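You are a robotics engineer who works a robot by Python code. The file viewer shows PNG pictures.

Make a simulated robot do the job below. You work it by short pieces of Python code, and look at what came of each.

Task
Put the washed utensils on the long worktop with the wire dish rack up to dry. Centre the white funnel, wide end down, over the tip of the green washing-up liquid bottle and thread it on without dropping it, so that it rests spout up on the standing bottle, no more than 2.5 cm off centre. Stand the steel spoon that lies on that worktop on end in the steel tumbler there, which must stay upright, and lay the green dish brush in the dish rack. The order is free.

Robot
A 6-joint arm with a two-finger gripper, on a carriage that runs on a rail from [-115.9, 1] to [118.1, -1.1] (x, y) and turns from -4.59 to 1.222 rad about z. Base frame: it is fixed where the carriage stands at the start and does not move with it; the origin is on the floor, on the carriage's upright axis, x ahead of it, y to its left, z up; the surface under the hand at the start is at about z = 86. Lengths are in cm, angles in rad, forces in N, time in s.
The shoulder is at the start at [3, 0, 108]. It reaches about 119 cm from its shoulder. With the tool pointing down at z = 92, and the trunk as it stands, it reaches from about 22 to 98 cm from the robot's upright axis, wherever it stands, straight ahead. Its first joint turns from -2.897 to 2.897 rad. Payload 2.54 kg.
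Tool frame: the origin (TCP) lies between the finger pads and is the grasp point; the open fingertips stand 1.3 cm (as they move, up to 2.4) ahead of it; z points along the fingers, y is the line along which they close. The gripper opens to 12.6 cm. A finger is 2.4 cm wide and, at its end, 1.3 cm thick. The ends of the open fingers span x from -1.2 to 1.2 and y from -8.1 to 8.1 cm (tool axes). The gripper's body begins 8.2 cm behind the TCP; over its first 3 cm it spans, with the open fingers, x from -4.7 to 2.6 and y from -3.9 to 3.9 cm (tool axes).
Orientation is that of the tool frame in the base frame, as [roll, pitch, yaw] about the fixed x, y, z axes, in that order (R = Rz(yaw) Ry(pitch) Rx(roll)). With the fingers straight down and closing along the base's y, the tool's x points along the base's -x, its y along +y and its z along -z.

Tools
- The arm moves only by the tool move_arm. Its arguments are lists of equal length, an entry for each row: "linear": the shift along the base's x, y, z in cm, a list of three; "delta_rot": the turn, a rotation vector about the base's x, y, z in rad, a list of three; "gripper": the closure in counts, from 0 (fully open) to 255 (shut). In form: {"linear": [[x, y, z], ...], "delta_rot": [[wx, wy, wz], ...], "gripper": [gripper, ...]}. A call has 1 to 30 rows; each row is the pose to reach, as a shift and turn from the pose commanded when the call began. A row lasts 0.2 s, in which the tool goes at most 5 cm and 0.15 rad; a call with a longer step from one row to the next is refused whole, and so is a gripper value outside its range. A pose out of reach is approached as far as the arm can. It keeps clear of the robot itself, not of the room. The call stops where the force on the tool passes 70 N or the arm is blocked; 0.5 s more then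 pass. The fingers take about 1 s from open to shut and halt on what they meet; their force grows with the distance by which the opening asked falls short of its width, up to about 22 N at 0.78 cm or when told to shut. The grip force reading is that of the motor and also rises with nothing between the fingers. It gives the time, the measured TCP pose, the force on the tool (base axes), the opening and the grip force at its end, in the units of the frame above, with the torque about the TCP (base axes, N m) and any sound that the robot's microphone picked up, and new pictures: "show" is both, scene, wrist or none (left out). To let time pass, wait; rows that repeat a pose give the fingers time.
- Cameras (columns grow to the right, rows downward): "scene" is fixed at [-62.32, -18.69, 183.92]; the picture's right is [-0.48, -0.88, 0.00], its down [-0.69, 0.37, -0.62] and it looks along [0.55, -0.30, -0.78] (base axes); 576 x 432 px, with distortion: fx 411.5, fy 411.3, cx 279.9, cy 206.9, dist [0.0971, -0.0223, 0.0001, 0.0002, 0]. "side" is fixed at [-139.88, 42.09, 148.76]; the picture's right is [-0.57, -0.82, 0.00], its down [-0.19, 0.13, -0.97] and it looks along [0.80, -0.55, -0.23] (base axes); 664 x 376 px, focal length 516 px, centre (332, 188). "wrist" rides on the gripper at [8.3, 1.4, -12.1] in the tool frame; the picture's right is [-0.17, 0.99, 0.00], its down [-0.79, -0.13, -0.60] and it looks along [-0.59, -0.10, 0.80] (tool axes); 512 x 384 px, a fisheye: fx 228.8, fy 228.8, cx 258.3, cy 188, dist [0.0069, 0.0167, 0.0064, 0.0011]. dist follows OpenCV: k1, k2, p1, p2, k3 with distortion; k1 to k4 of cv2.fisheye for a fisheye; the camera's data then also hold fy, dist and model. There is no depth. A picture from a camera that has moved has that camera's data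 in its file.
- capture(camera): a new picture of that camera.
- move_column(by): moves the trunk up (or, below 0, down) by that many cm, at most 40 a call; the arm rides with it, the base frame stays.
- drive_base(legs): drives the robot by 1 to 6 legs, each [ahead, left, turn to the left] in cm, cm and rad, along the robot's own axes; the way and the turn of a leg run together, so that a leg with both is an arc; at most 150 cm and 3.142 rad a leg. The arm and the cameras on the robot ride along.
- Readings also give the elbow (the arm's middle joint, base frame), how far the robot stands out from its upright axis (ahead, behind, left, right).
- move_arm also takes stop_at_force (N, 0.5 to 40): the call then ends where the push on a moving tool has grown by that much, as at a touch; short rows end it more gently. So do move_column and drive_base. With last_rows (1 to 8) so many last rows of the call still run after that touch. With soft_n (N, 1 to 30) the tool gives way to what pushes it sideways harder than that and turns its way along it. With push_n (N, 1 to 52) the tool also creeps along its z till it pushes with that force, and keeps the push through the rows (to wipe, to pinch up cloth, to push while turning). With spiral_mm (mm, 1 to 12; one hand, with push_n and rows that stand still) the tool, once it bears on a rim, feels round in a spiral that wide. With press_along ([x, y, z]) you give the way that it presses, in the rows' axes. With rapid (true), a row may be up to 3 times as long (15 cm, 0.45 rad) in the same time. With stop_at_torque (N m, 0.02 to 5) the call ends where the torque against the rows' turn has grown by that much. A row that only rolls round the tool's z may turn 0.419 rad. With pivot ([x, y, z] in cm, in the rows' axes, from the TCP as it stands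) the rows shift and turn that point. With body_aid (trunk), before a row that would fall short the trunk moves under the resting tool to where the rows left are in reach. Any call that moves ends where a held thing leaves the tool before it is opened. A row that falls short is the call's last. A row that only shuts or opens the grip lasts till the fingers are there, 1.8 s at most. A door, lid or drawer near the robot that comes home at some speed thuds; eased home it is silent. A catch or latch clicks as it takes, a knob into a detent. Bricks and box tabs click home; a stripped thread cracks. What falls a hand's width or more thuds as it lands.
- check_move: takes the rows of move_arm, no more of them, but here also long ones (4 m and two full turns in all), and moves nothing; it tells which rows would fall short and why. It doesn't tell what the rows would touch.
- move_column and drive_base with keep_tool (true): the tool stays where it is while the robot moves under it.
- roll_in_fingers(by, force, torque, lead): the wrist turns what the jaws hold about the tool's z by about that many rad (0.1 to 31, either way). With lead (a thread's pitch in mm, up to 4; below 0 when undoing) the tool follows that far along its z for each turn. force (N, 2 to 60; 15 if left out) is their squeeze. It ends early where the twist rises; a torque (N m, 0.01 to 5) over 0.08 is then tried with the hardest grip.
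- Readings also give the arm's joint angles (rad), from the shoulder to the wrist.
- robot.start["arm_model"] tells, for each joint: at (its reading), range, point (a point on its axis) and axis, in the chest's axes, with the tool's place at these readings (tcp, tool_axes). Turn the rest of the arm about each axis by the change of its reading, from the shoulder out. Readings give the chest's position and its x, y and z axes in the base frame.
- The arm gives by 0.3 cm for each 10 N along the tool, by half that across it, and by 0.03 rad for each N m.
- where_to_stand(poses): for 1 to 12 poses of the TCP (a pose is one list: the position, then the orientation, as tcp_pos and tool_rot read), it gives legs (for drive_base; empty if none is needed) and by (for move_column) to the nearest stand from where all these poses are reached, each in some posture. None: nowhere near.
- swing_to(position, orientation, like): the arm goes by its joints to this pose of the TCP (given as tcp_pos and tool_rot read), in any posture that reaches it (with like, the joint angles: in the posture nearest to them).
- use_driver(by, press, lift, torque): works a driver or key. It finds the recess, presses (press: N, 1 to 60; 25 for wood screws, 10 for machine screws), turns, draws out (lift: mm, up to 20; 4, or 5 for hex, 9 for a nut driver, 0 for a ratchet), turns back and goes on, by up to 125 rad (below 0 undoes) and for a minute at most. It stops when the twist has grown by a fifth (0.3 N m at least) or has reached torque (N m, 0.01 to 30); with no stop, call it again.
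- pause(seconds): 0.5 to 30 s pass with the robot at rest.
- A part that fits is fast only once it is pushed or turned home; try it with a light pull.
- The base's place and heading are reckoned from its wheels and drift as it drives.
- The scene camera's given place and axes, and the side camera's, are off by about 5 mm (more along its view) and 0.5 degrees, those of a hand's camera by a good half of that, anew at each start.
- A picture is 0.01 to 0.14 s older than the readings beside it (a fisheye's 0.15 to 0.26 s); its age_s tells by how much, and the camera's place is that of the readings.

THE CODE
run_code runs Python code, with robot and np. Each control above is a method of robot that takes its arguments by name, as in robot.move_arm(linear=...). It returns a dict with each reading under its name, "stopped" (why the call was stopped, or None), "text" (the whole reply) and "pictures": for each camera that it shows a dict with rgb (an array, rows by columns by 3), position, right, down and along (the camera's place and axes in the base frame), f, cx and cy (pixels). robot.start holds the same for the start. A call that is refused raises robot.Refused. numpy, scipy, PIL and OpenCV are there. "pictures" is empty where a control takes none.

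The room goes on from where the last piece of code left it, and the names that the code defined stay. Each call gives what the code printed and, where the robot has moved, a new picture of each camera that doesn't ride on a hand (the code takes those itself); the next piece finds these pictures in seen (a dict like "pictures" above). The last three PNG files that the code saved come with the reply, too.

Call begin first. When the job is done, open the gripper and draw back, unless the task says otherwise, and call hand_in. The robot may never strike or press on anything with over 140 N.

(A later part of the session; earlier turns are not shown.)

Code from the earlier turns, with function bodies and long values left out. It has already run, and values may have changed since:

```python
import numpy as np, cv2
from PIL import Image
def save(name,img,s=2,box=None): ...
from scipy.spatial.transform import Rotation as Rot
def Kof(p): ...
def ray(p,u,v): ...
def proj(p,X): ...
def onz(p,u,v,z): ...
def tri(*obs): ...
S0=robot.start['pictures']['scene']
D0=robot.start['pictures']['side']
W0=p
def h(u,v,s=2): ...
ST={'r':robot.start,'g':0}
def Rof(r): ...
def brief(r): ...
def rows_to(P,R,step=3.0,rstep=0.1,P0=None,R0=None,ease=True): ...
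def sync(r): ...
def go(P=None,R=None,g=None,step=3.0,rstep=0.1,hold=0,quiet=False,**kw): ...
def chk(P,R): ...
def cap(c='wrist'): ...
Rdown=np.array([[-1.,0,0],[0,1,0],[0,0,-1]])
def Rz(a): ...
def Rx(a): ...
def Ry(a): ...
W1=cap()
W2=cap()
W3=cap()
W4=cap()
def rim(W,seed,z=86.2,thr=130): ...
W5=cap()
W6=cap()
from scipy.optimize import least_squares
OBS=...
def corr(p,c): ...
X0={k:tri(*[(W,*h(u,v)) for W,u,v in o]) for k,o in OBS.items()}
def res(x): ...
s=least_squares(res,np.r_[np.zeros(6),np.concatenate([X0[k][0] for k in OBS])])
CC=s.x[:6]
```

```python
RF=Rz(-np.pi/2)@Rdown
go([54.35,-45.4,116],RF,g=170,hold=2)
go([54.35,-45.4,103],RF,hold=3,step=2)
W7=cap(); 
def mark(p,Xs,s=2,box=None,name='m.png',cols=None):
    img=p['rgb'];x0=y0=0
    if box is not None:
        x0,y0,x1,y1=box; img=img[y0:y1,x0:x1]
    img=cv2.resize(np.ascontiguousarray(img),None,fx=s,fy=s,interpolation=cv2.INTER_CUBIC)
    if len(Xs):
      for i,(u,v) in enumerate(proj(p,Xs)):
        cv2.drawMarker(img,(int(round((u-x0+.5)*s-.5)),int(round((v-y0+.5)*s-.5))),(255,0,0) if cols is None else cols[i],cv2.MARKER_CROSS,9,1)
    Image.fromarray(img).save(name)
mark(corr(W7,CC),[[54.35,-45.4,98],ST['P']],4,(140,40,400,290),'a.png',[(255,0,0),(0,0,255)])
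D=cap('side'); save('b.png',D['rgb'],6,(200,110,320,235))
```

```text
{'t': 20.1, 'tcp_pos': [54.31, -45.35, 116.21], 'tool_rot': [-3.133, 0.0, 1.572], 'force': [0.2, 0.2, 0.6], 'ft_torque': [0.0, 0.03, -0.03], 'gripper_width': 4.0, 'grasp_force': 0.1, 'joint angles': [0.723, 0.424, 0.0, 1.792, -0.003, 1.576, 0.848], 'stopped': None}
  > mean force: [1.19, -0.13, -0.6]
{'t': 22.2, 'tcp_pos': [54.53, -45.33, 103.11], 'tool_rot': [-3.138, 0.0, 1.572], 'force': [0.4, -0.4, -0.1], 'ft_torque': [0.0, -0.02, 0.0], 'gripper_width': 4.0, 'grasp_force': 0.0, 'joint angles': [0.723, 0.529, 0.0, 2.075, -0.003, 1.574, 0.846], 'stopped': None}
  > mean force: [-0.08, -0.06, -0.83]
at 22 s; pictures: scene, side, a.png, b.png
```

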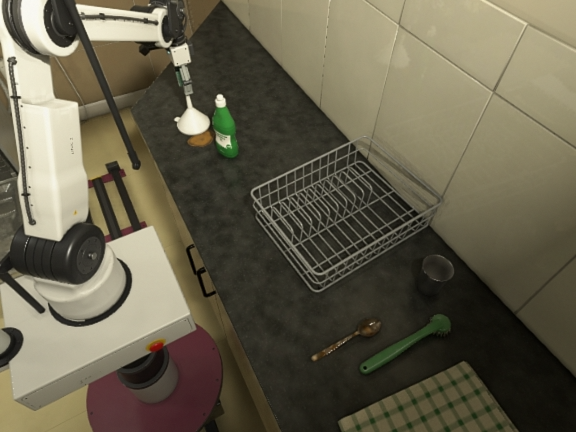

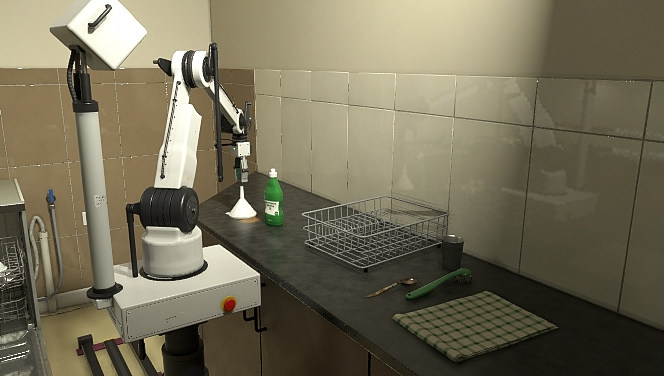

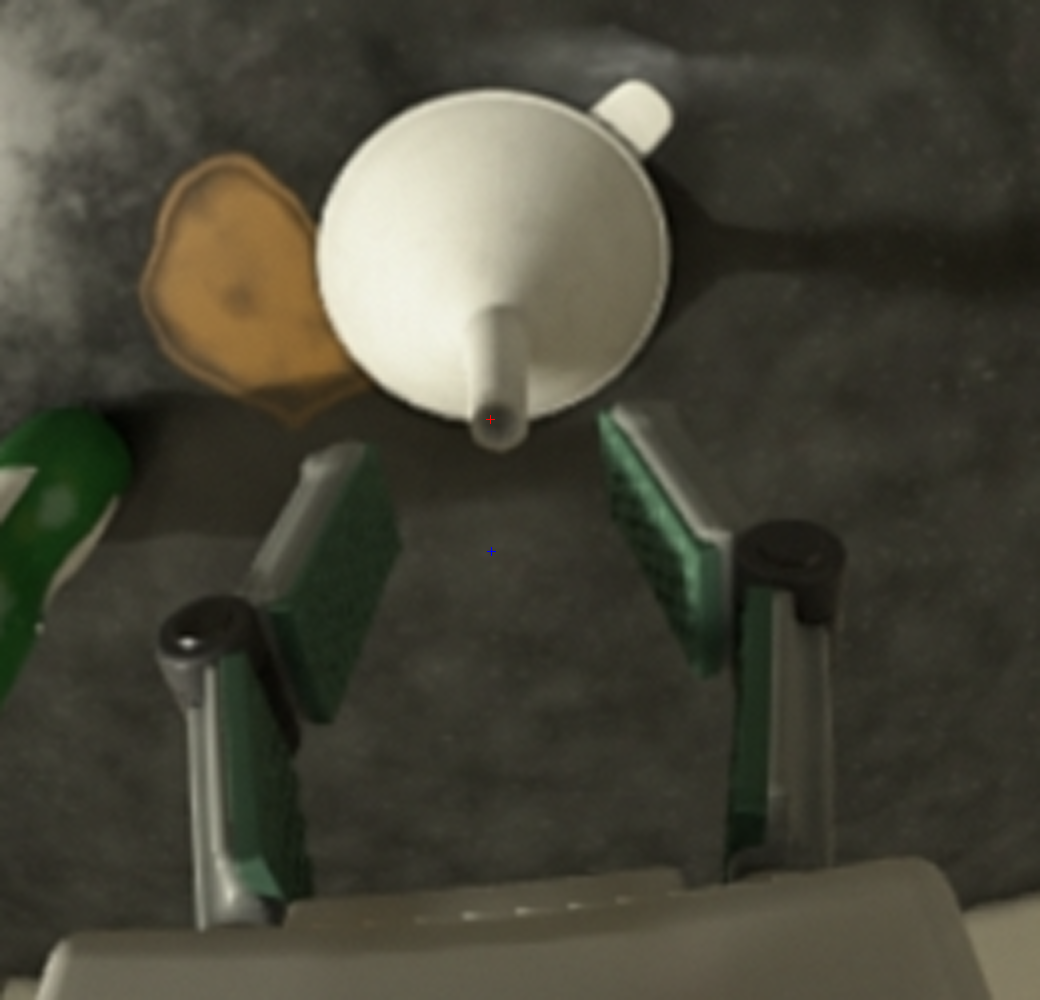

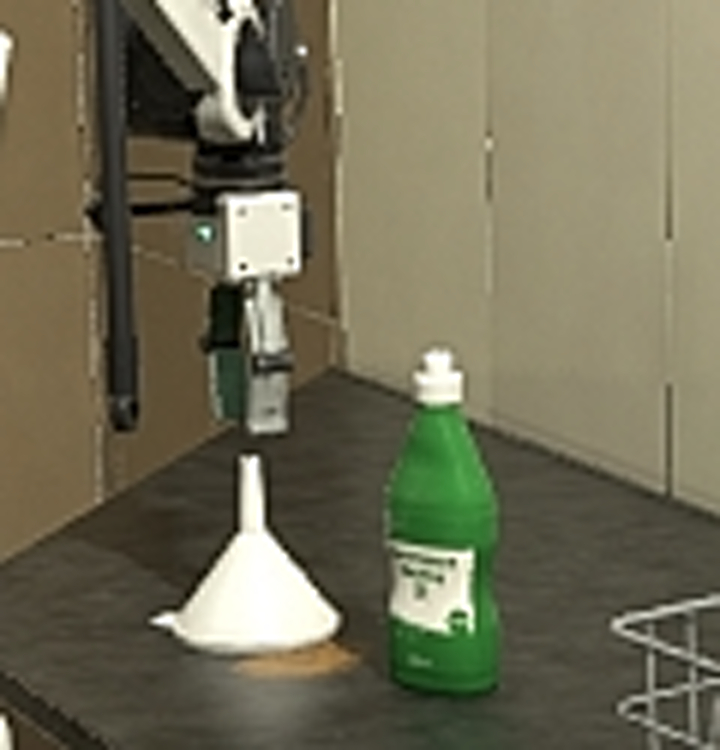

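```python
go([54.3,-45.45,96.3],RF,step=1.0,hold=2,stop_at_force=4)
W8=cap(); mark(corr(W8,CC),[[54.35,-45.4,98],ST['P']],4,(140,40,400,290),'a.png',[(255,0,0),(0,0,255)])
D=cap('side'); save('b.png',D['rgb'],6,(200,110,320,235))
```

```text
{'t': 25.4, 'tcp_pos': [54.32, -45.57, 96.33], 'tool_rot': [-3.138, 0.0, 1.572], 'force': [-0.2, 0.2, 0.3], 'ft_torque': [0.0, -0.01, -0.02], 'gripper_width': 4.0, 'grasp_force': 0.0, 'joint angles': [0.724, 0.609, 0.0, 2.211, -0.003, 1.574, 0.845], 'stopped': None}
  > mean force: [0.28, -0.27, -0.12]
at 25 s; pictures: scene, side, a.png, b.png
```

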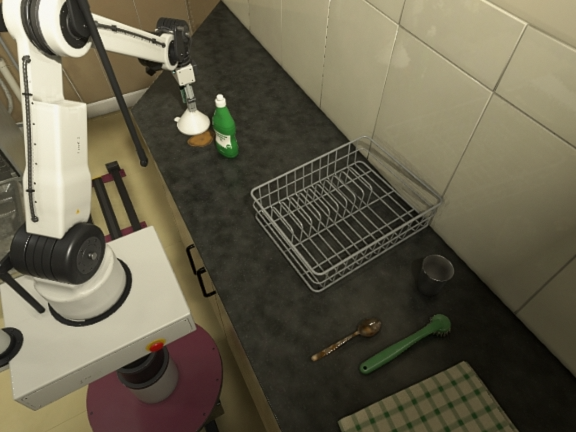

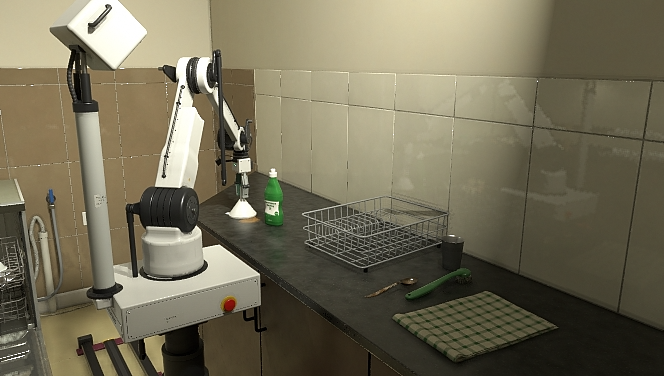

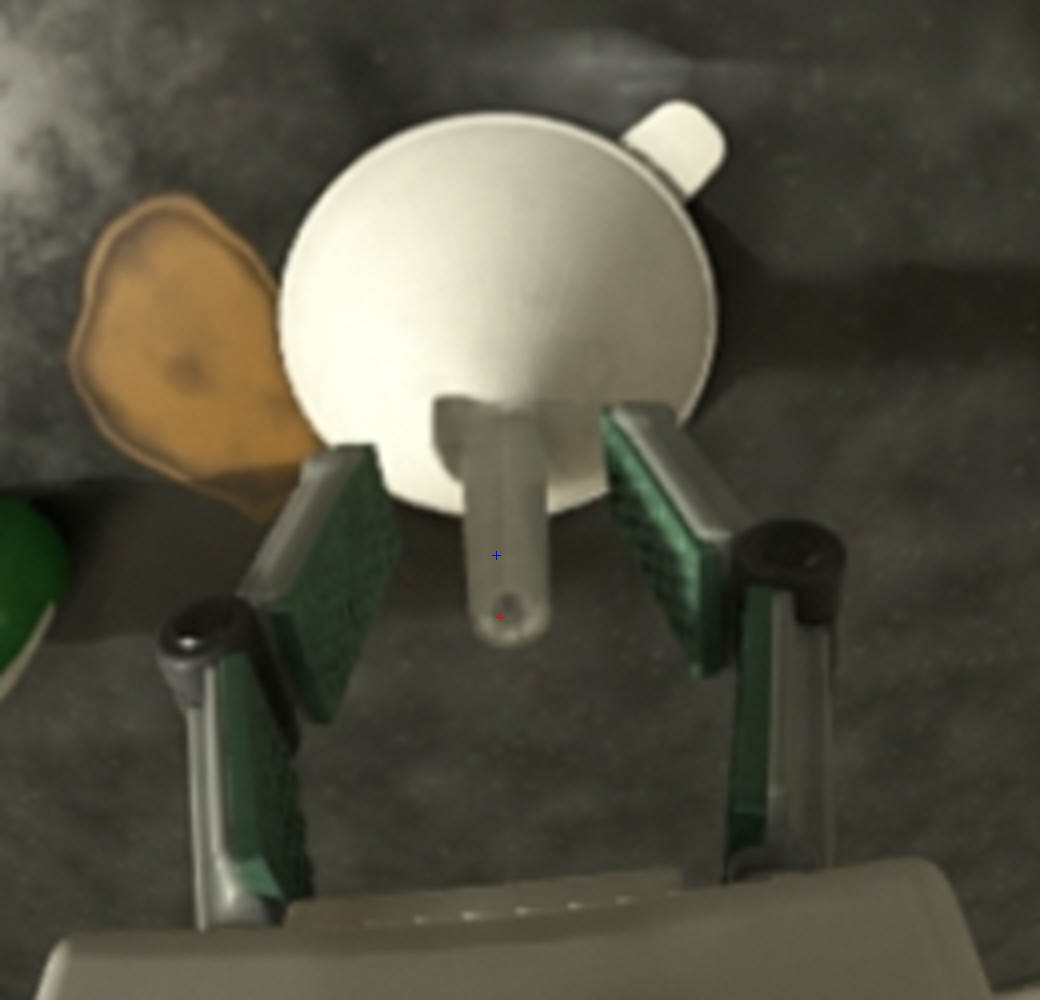

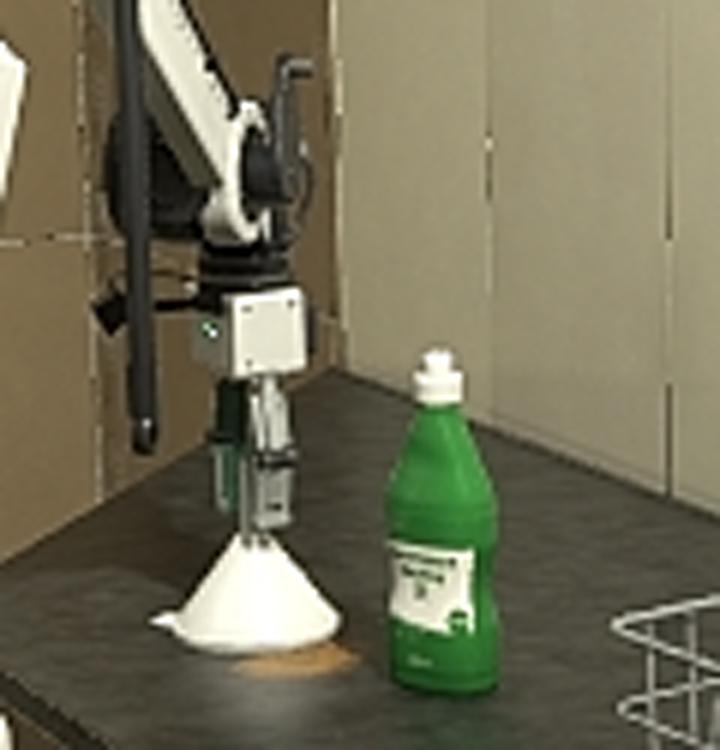

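```python
def grip(g1,n=6,hold=3,**kw):
    g0=ST['g']; gs=[int(round(g0+(g1-g0)*(i+1)/n)) for i in range(n)]+[g1]*hold
    r=robot.move_arm(linear=[[0,0,0]]*len(gs),delta_rot=[[0,0,0]]*len(gs),gripper=gs,**kw); ST['g']=g1; ST['r']=r; brief(r); return r
go([54.42,-45.35,96.3],RF,hold=1)
grip(245,n=10)
go([54.42,-45.35,99.5],RF,step=1.0,hold=3)
W9=cap(); mark(corr(W9,CC),[ST['P']],4,(140,40,400,290),'a.png',[(255,0,0),(0,0,255)])
D=cap('side'); save('b.png',D['rgb'],6,(200,110,320,235))
```

```text
{'t': 26.2, 'tcp_pos': [54.59, -45.32, 96.37], 'tool_rot': [-3.136, 0.0, 1.572], 'force': [-0.6, 0.4, 0.3], 'ft_torque': [-0.01, 0.02, 0.01], 'gripper_width': 4.0, 'grasp_force': 0.0, 'joint angles': [0.721, 0.611, 0.0, 2.211, -0.003, 1.574, 0.848], 'stopped': None}
{'t': 29.4, 'tcp_pos': [54.56, -45.31, 96.36], 'tool_rot': [-3.136, 0.0, 1.572], 'force': [0.4, 0.7, 0.6], 'ft_torque': [-0.01, -0.02, -0.02], 'gripper_width': 1.67, 'grasp_force': 20.3, 'joint angles': [0.723, 0.611, 0.0, 2.211, -0.003, 1.574, 0.848], 'stopped': None}
  > mean force: [-0.02, -0.1, 0.1]
{'t': 30.9, 'tcp_pos': [54.47, -45.55, 99.63], 'tool_rot': [-3.138, 0.0, 1.572], 'force': [-0.3, -0.6, 0.8], 'ft_torque': [0.01, -0.01, -0.02], 'gripper_width': 1.67, 'grasp_force': 20.7, 'joint angles': [0.723, 0.569, 0.0, 2.147, -0.003, 1.574, 0.848], 'stopped': None}
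  > mean force: [0.12, -0.17, 0.15]
at 31 s; pictures: scene, side, a.png, b.png
```

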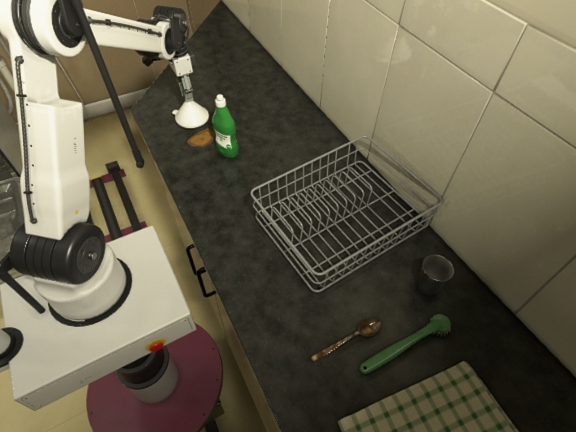

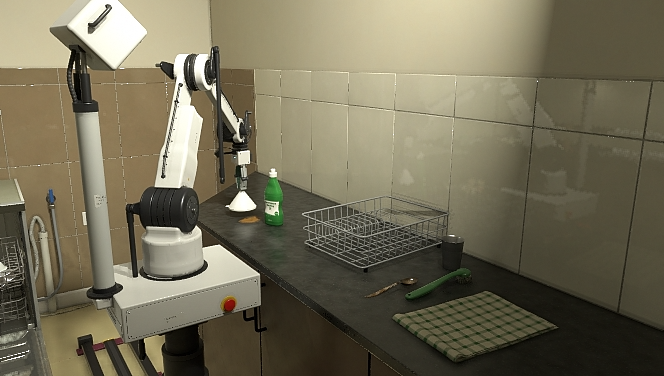

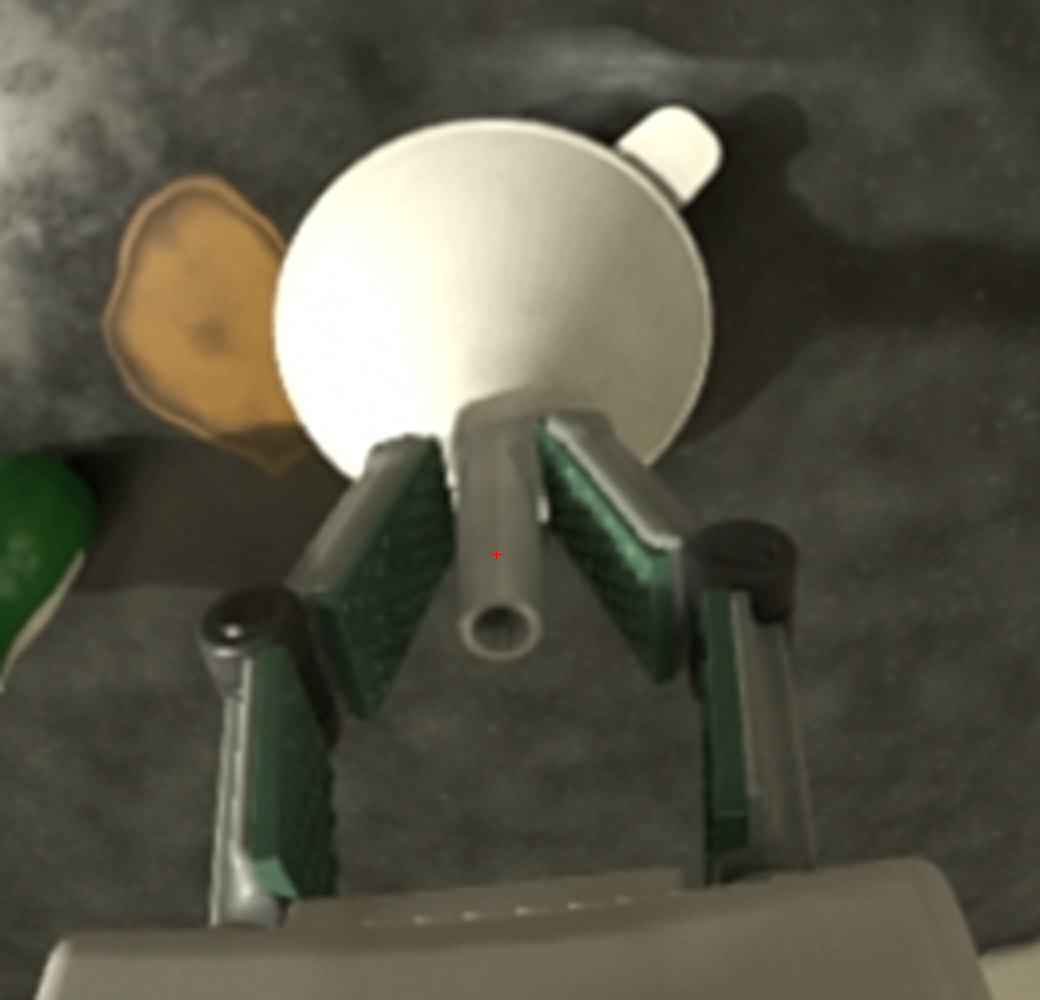

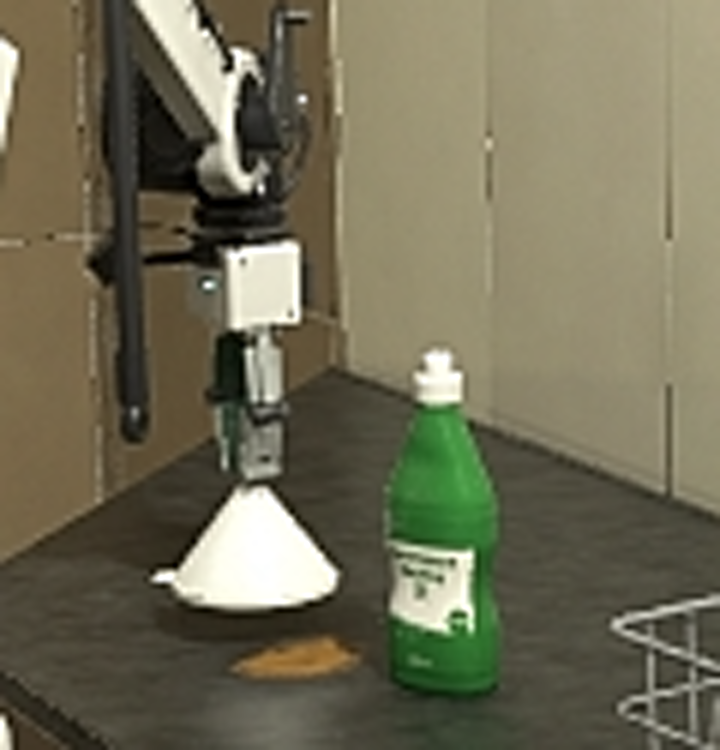

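```python
go([54.42,-45.35,122],RF,step=2.5,hold=1)
go([35.85,-50.5,122],RF,step=2.0,hold=3)
W10=cap(); mark(corr(W10,CC),[ST['P'],[35.85,-50.5,107.65]],4,(140,40,400,290),'a.png',[(255,0,0),(0,0,255)])
D=cap('side'); save('b.png',D['rgb'],8,(230,110,320,235))
S=cap('scene'); save('c.png',S['rgb'],8,(175,30,265,165))
```

```text
{'t': 33.3, 'tcp_pos': [54.55, -45.45, 122.03], 'tool_rot': [-3.138, 0.0, 1.572], 'force': [0.6, 1.5, 0.6], 'ft_torque': [0.03, 0.0, -0.04], 'gripper_width': 1.67, 'grasp_force': 20.2, 'joint angles': [0.721, 0.405, 0.0, 1.655, -0.003, 1.574, 0.848], 'stopped': None}
{'t': 35.9, 'tcp_pos': [35.99, -50.64, 122.26], 'tool_rot': [-3.136, 0.0, 1.572], 'force': [1.2, 0.6, -0.5], 'ft_torque': [-0.02, 0.01, -0.02], 'gripper_width': 1.67, 'grasp_force': 20.3, 'joint angles': [0.991, 0.215, 0.0, 1.716, -0.003, 1.573, 0.578], 'stopped': None}
  > mean force: [-0.38, -0.02, -0.38]
at 36 s; pictures: scene, side, a.png, b.png, c.png
```

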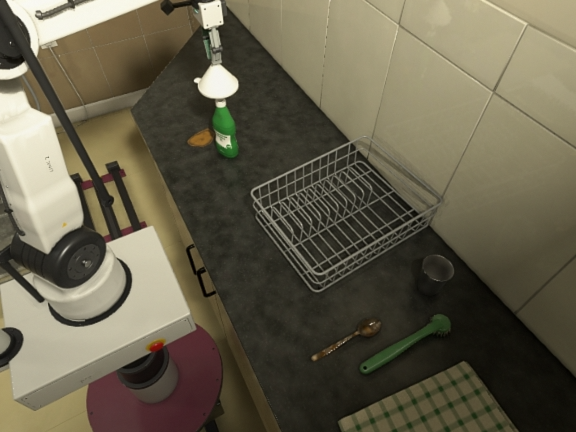

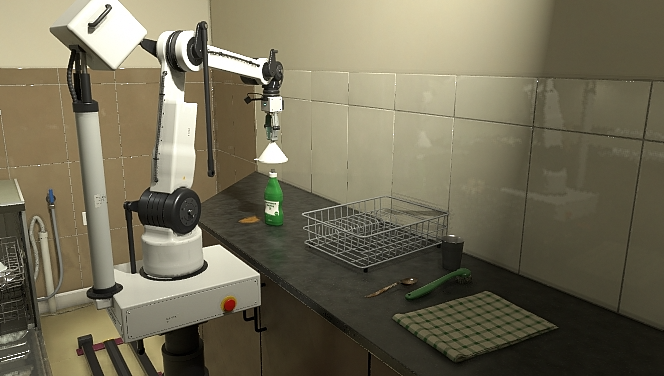

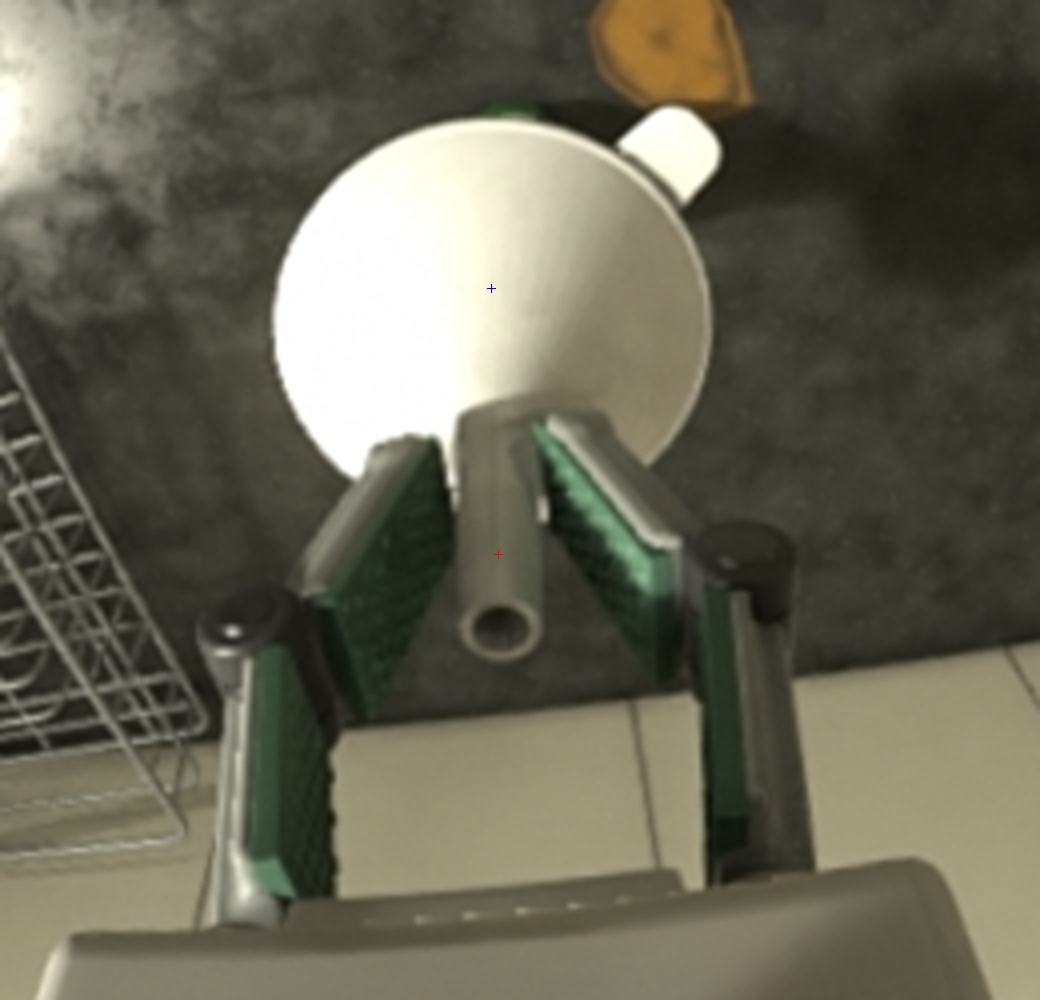

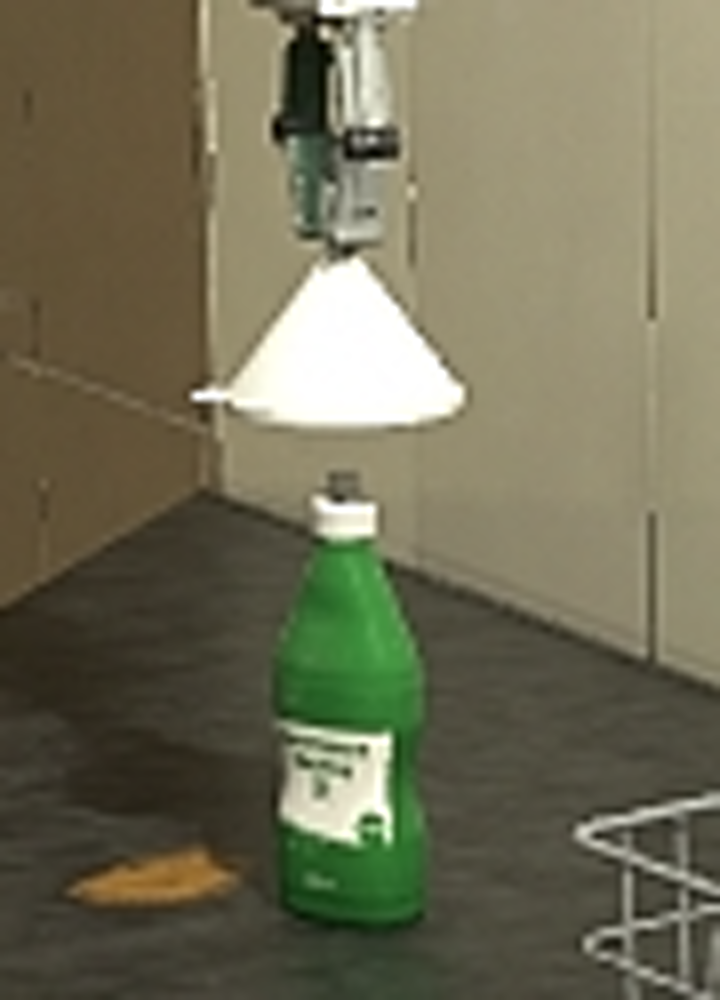

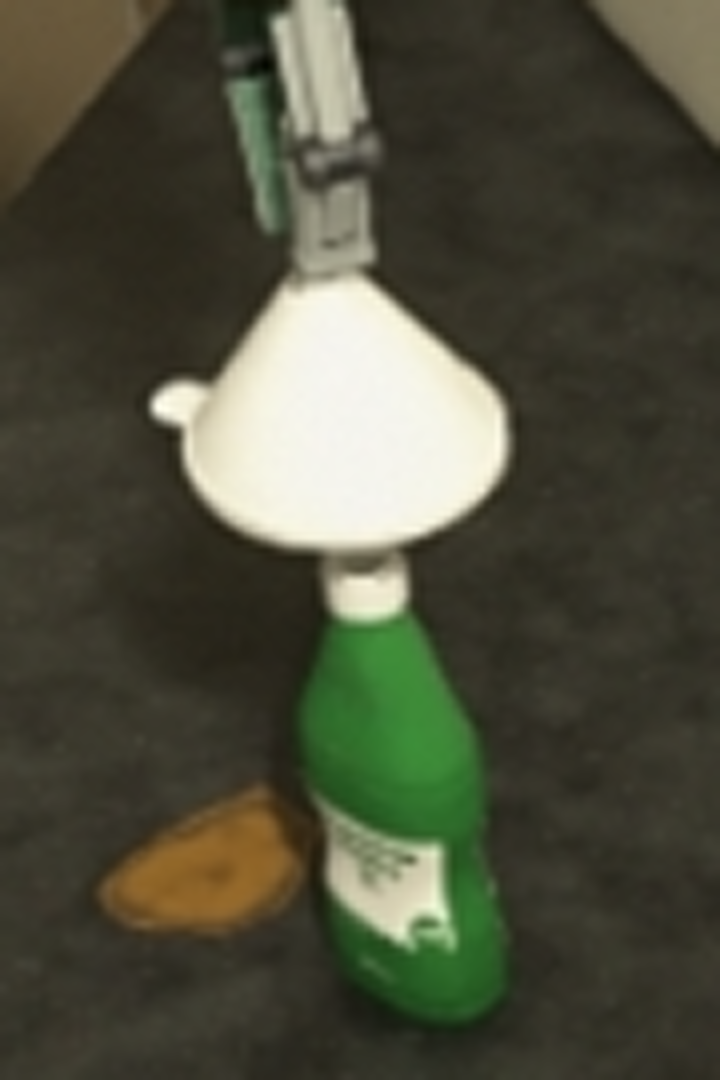

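```python
go([35.8,-50.45,114],RF,step=1.0,hold=2,stop_at_force=2.5)
if not ST['r']['stopped']:
    go([35.8,-50.45,112],RF,step=0.2,hold=3,stop_at_force=1.5)
print(robot.pause(seconds=1)['text'])
W10=cap(); mark(corr(W10,CC),[ST['P'],[35.85,-50.5,107.65]],4,(140,40,400,290),'a.png',[(255,0,0),(0,0,255)])
D=cap('side'); save('b.png',D['rgb'],8,(230,110,320,235))
S=cap('scene'); save('c.png',S['rgb'],8,(175,30,265,165))
```

```text
{'t': 39.7, 'tcp_pos': [35.85, -50.56, 114.11], 'tool_rot': [-3.138, 0.0, 1.572], 'force': [1.0, 0.1, -0.5], 'ft_torque': [0.0, 0.0, 0.0], 'gripper_width': 1.67, 'grasp_force': 20.7, 'joint angles': [0.993, 0.258, 0.0, 1.906, -0.003, 1.573, 0.578], 'stopped': None}
  > mean force: [-0.07, -0.24, -0.04]
{'t': 42.5, 'tcp_pos': [35.91, -50.53, 112.14], 'tool_rot': [-3.138, 0.0, 1.572], 'force': [-0.1, 0.3, 0.2], 'ft_torque': [0.01, -0.01, -0.03], 'gripper_width': 1.67, 'grasp_force': 20.3, 'joint angles': [0.993, 0.272, 0.0, 1.953, -0.002, 1.573, 0.576], 'stopped': None}
  > mean force: [0.82, 0.34, 1.08]
t: 43.5
tcp_pos: [35.9, -50.53, 112.14]
tool_rot: [-3.138, 0.0, 1.572]
force: [0.9, 0.8, 0.8]
mean force: [0.53, 0.32, 0.67]
ft_torque: [0.05, -0.05, 0.0]
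gripper_width: 1.67
grasp_force: 20.3
joint angles: [0.993, 0.272, 0.0, 1.953, -0.003, 1.573, 0.576]
elbow: [9.41, -9.91, 151.16]
trunk travel left (down, up): [-30.0, 19.0]
robot x, y, heading: [0.33, -0.02, 0.003]
stands out: [141.2, 139.0, 26.8, 55.8]
chest position: [0.04, -0.04, 107.94]
chest axes: [[1.0, 0.0, 0.0], [0.0, 1.0, -0.0001], [0.0, 0.0001, 1.0]]
at 44 s; pictures: scene, side, a.png, b.png, c.png
```

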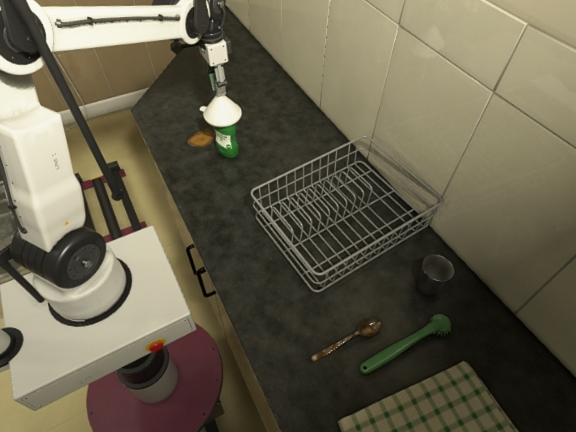

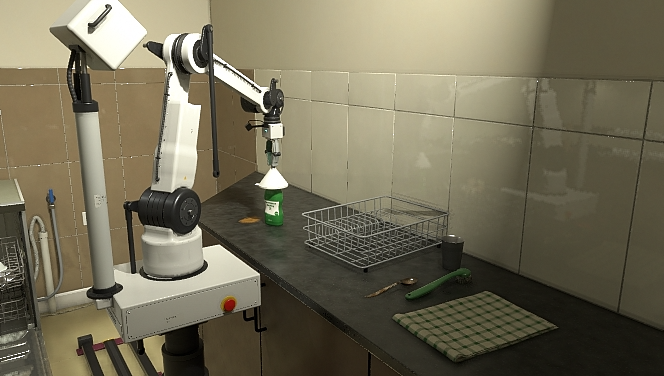

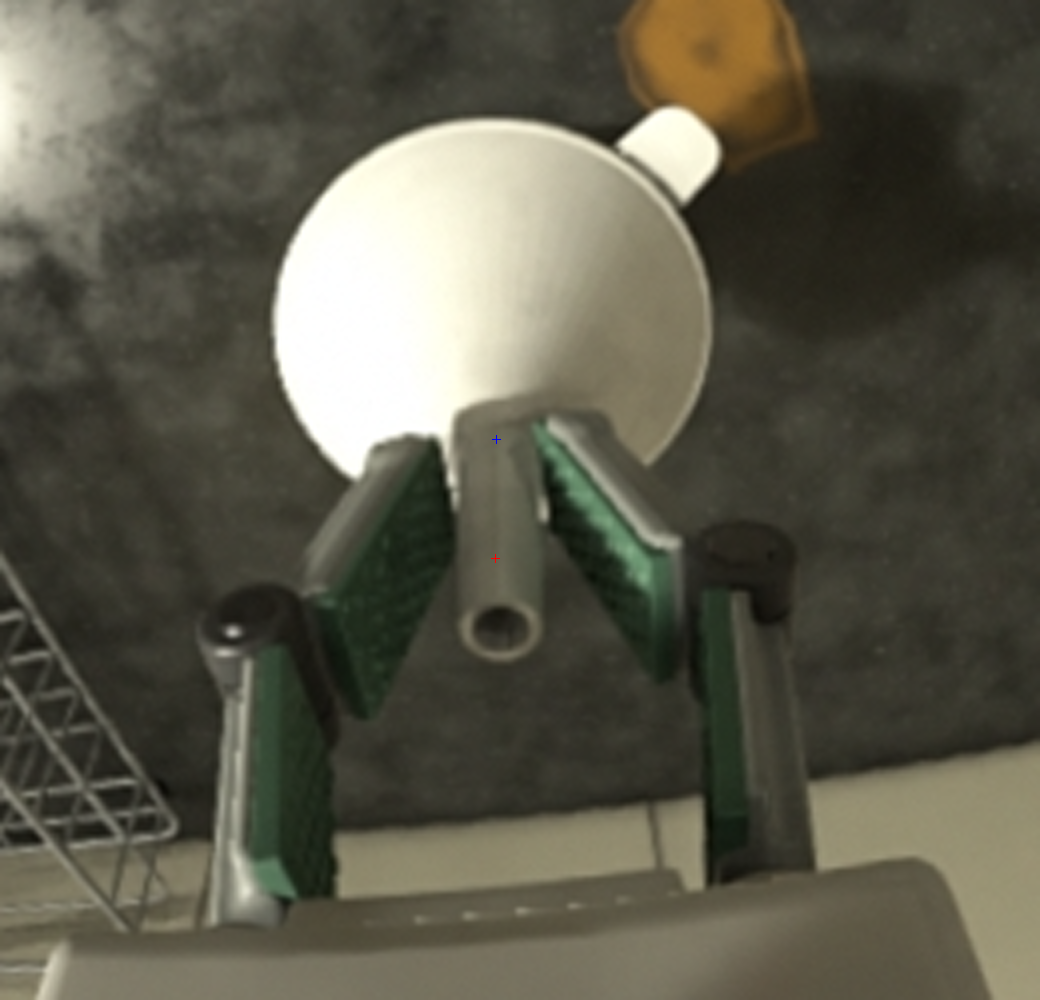

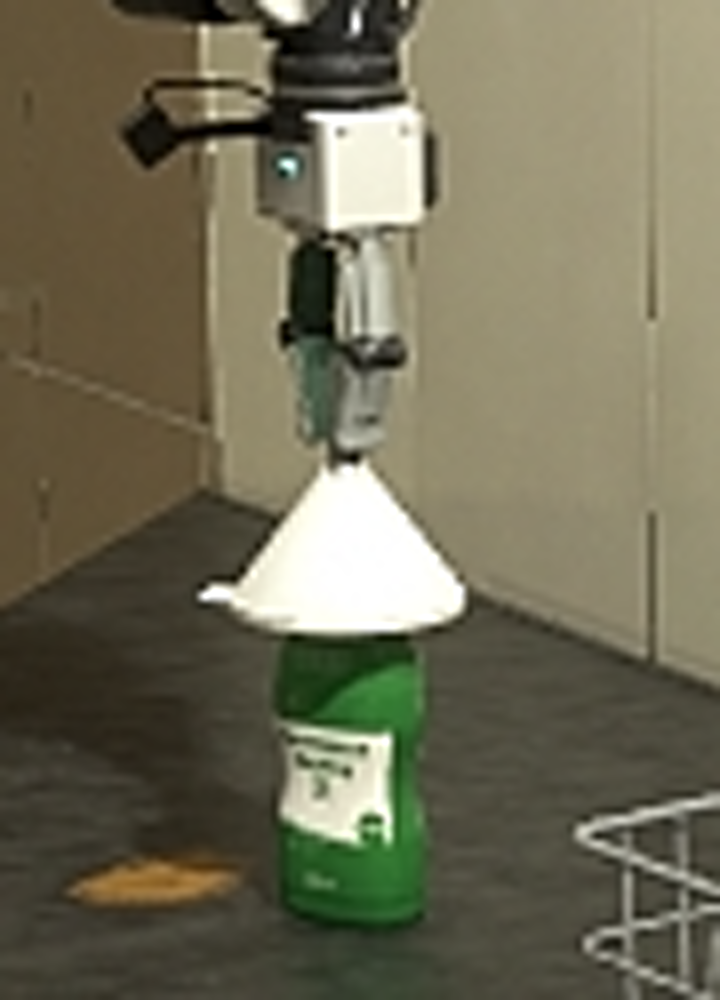

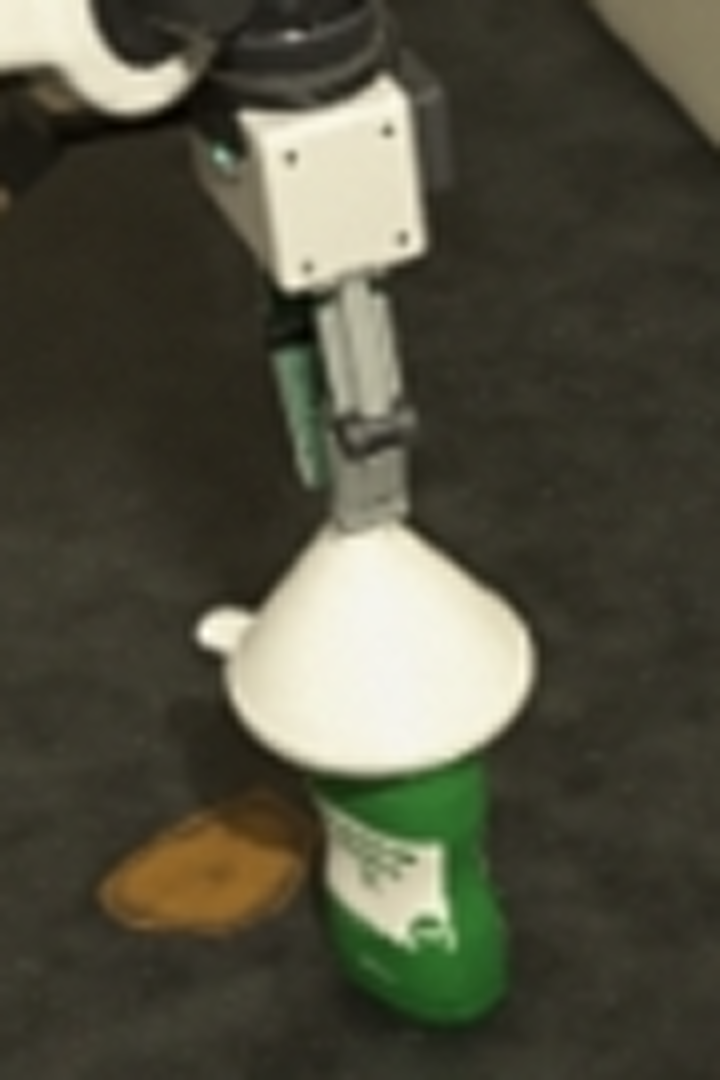

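```python
def mf(sec=1.0):
    r=robot.pause(seconds=sec); ST['r']=r
    return np.array(r['mean force']),np.array(r['tcp_pos']),np.array(r['ft_torque'])
go(ST['P']+[0.15,0.1,0],RF,hold=1,quiet=True); print(mf(1.5))
for i in range(6):
    go(ST['P']+[0,0,-0.12],RF,hold=1,quiet=True); f,p_,t=mf(1.5); print(f,p_,t)
    if f[2]>1.2: break
```

```text
(array([-0.75, -0.07,  0.28]), array([ 36.07, -50.48, 112.1 ]), array([0.  , 0.02, 0.01]))
[-0.76 -0.38  2.58] [ 36.02 -50.48 112.06] [-0.01  0.06 -0.02]
at 48 s; pictures: scene, side
```

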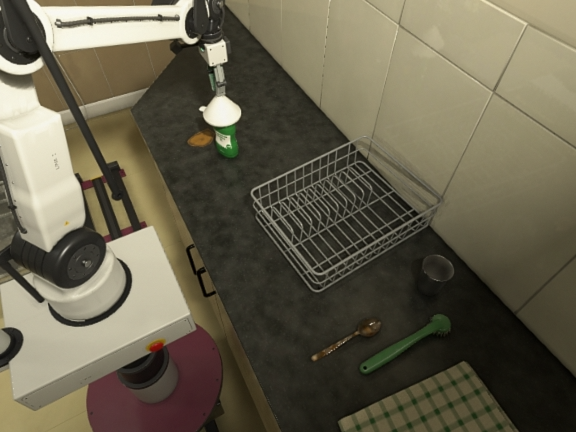

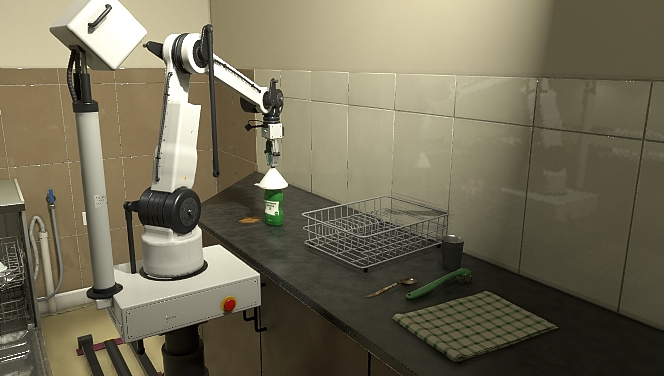

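```python
go(ST['P']+[-0.06,0,0.02],RF,hold=1,quiet=True); print(mf(1.0))
ST['g']=228
grip(170,n=12,hold=3)
print(mf(1.5))
W10=cap(); mark(corr(W10,CC),[ST['P']],4,(140,40,400,290),'a.png',[(255,0,0),(0,0,255)])
D=cap('side'); save('b.png',D['rgb'],8,(230,110,320,235))
S=cap('scene'); save('c.png',S['rgb'],8,(175,30,265,165))
```

```text
(array([-0.61, -0.5 ,  2.77]), array([ 35.96, -50.48, 112.09]), array([-0.04,  0.07,  0.  ]))
{'t': 53.3, 'tcp_pos': [35.92, -50.5, 111.9], 'tool_rot': [3.138, -0.002, 1.571], 'force': [0.4, 0.0, 0.4], 'ft_torque': [0.02, 0.06, -0.04], 'gripper_width': 4.11, 'grasp_force': 0.1, 'joint angles': [0.993, 0.271, 0.0, 1.957, 0.003, 1.571, 0.576], 'stopped': None}
  > mean force: [-0.1, 0.02, 0.2]
(array([ 0.06,  0.09, -0.04]), array([ 35.92, -50.5 , 111.9 ]), array([-0.01,  0.  , -0.01]))
at 55 s; pictures: scene, side, a.png, b.png, c.png
```

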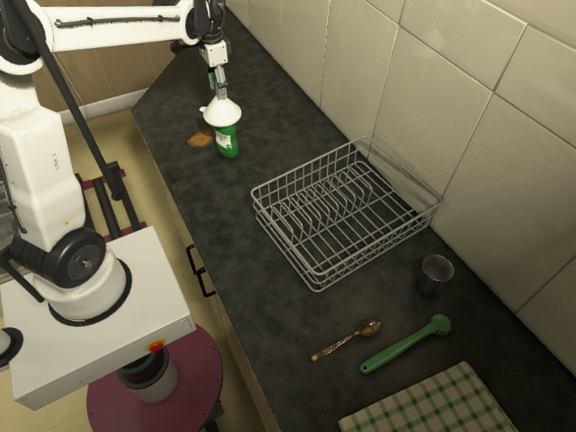

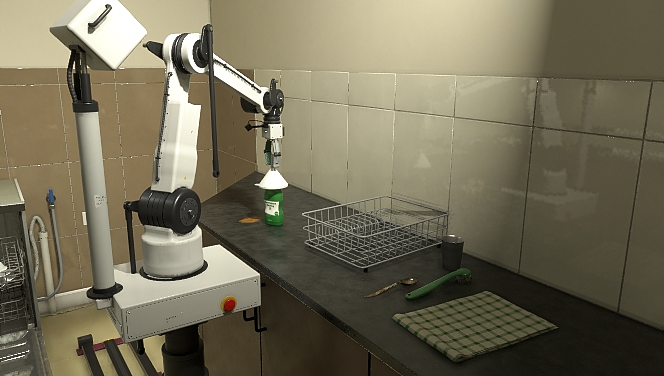

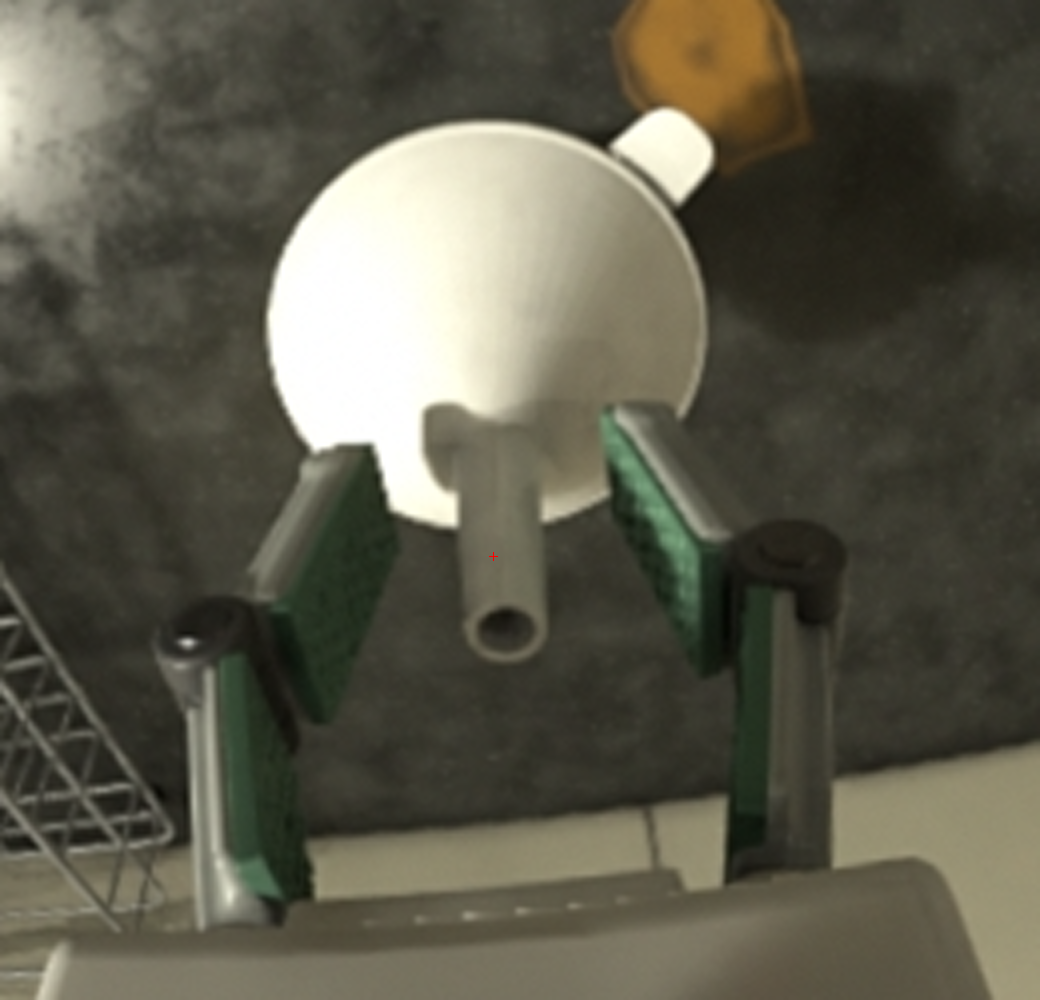

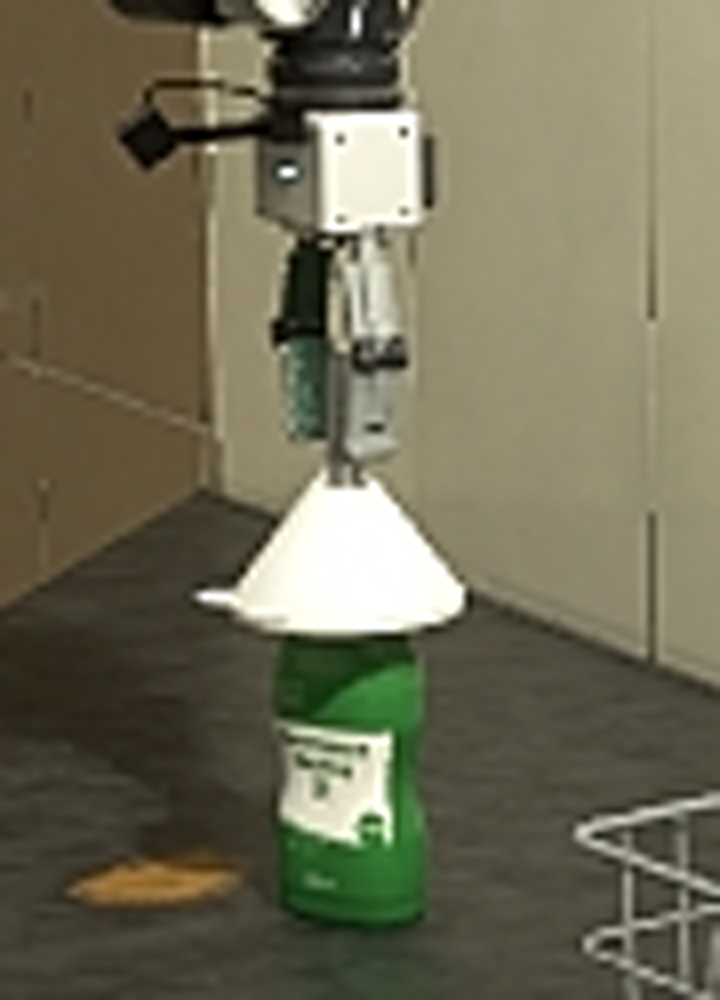

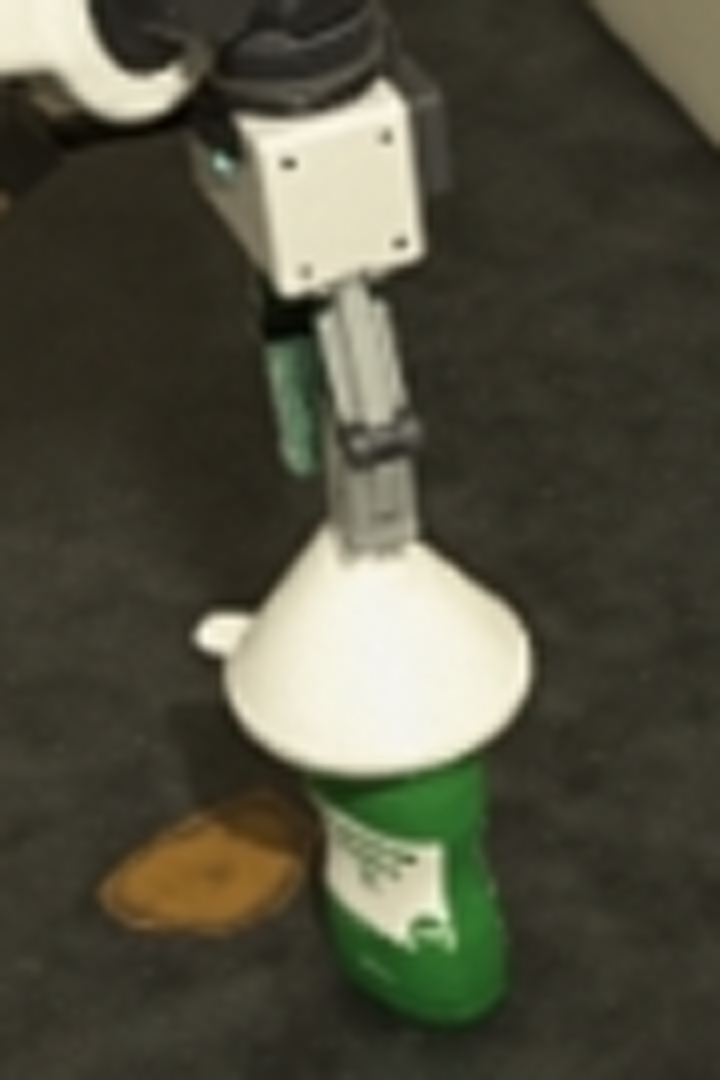

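```python
go([35.9,-50.5,128],RF,step=2,hold=1)
go([-10,-62,122],RF,g=0,hold=3); V1=cap()
go([-40,-55,110],RF,hold=3); V2=cap()
go([-38,-72,112],Rx(0.15)@RF,hold=3); V3=cap()
for n,W in (('a',V1),('b',V2),('c',V3)): save(n+'.png',W['rgb'],2)
```

```text
{'t': 57.2, 'tcp_pos': [35.78, -50.58, 128.11], 'tool_rot': [3.138, -0.002, 1.571], 'force': [0.0, -0.7, 0.0], 'ft_torque': [-0.02, 0.01, -0.02], 'gripper_width': 4.11, 'grasp_force': 0.1, 'joint angles': [0.997, 0.204, 0.0, 1.574, 0.003, 1.571, 0.574], 'stopped': None}
{'t': 61.1, 'tcp_pos': [-10.05, -62.12, 122.1], 'tool_rot': [3.14, 0.0, 1.573], 'force': [-0.3, 1.0, 0.8], 'ft_torque': [0.01, -0.01, -0.01], 'gripper_width': 12.45, 'grasp_force': 0.0, 'joint angles': [1.778, 0.283, 0.0, 1.698, 0.002, 1.571, -0.209], 'stopped': None}
  > mean force: [-0.56, -0.06, -0.09]
{'t': 64.2, 'tcp_pos': [-39.93, -54.86, 110.12], 'tool_rot': [3.14, 0.0, 1.573], 'force': [-0.1, 0.0, -0.1], 'ft_torque': [0.04, -0.03, 0.04], 'gripper_width': 12.45, 'grasp_force': 0.0, 'joint angles': [2.232, 0.485, 0.0, 1.915, 0.002, 1.571, -0.663], 'stopped': None}
  > mean force: [-0.6, -0.66, -0.54]
{'t': 66.2, 'tcp_pos': [-37.89, -72.16, 112.08], 'tool_rot': [-3.139, -0.151, 1.571], 'force': [0.0, -0.2, 0.0], 'ft_torque': [-0.02, -0.02, 0.03], 'gripper_width': 12.45, 'grasp_force': 0.1, 'joint angles': [2.066, 0.888, 0.0, 1.593, -0.073, 1.702, -0.501], 'stopped': None}
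  > mean force: [-0.11, -0.5, 0.43]
at 66 s; pictures: scene, side, a.png, b.png, c.png
```

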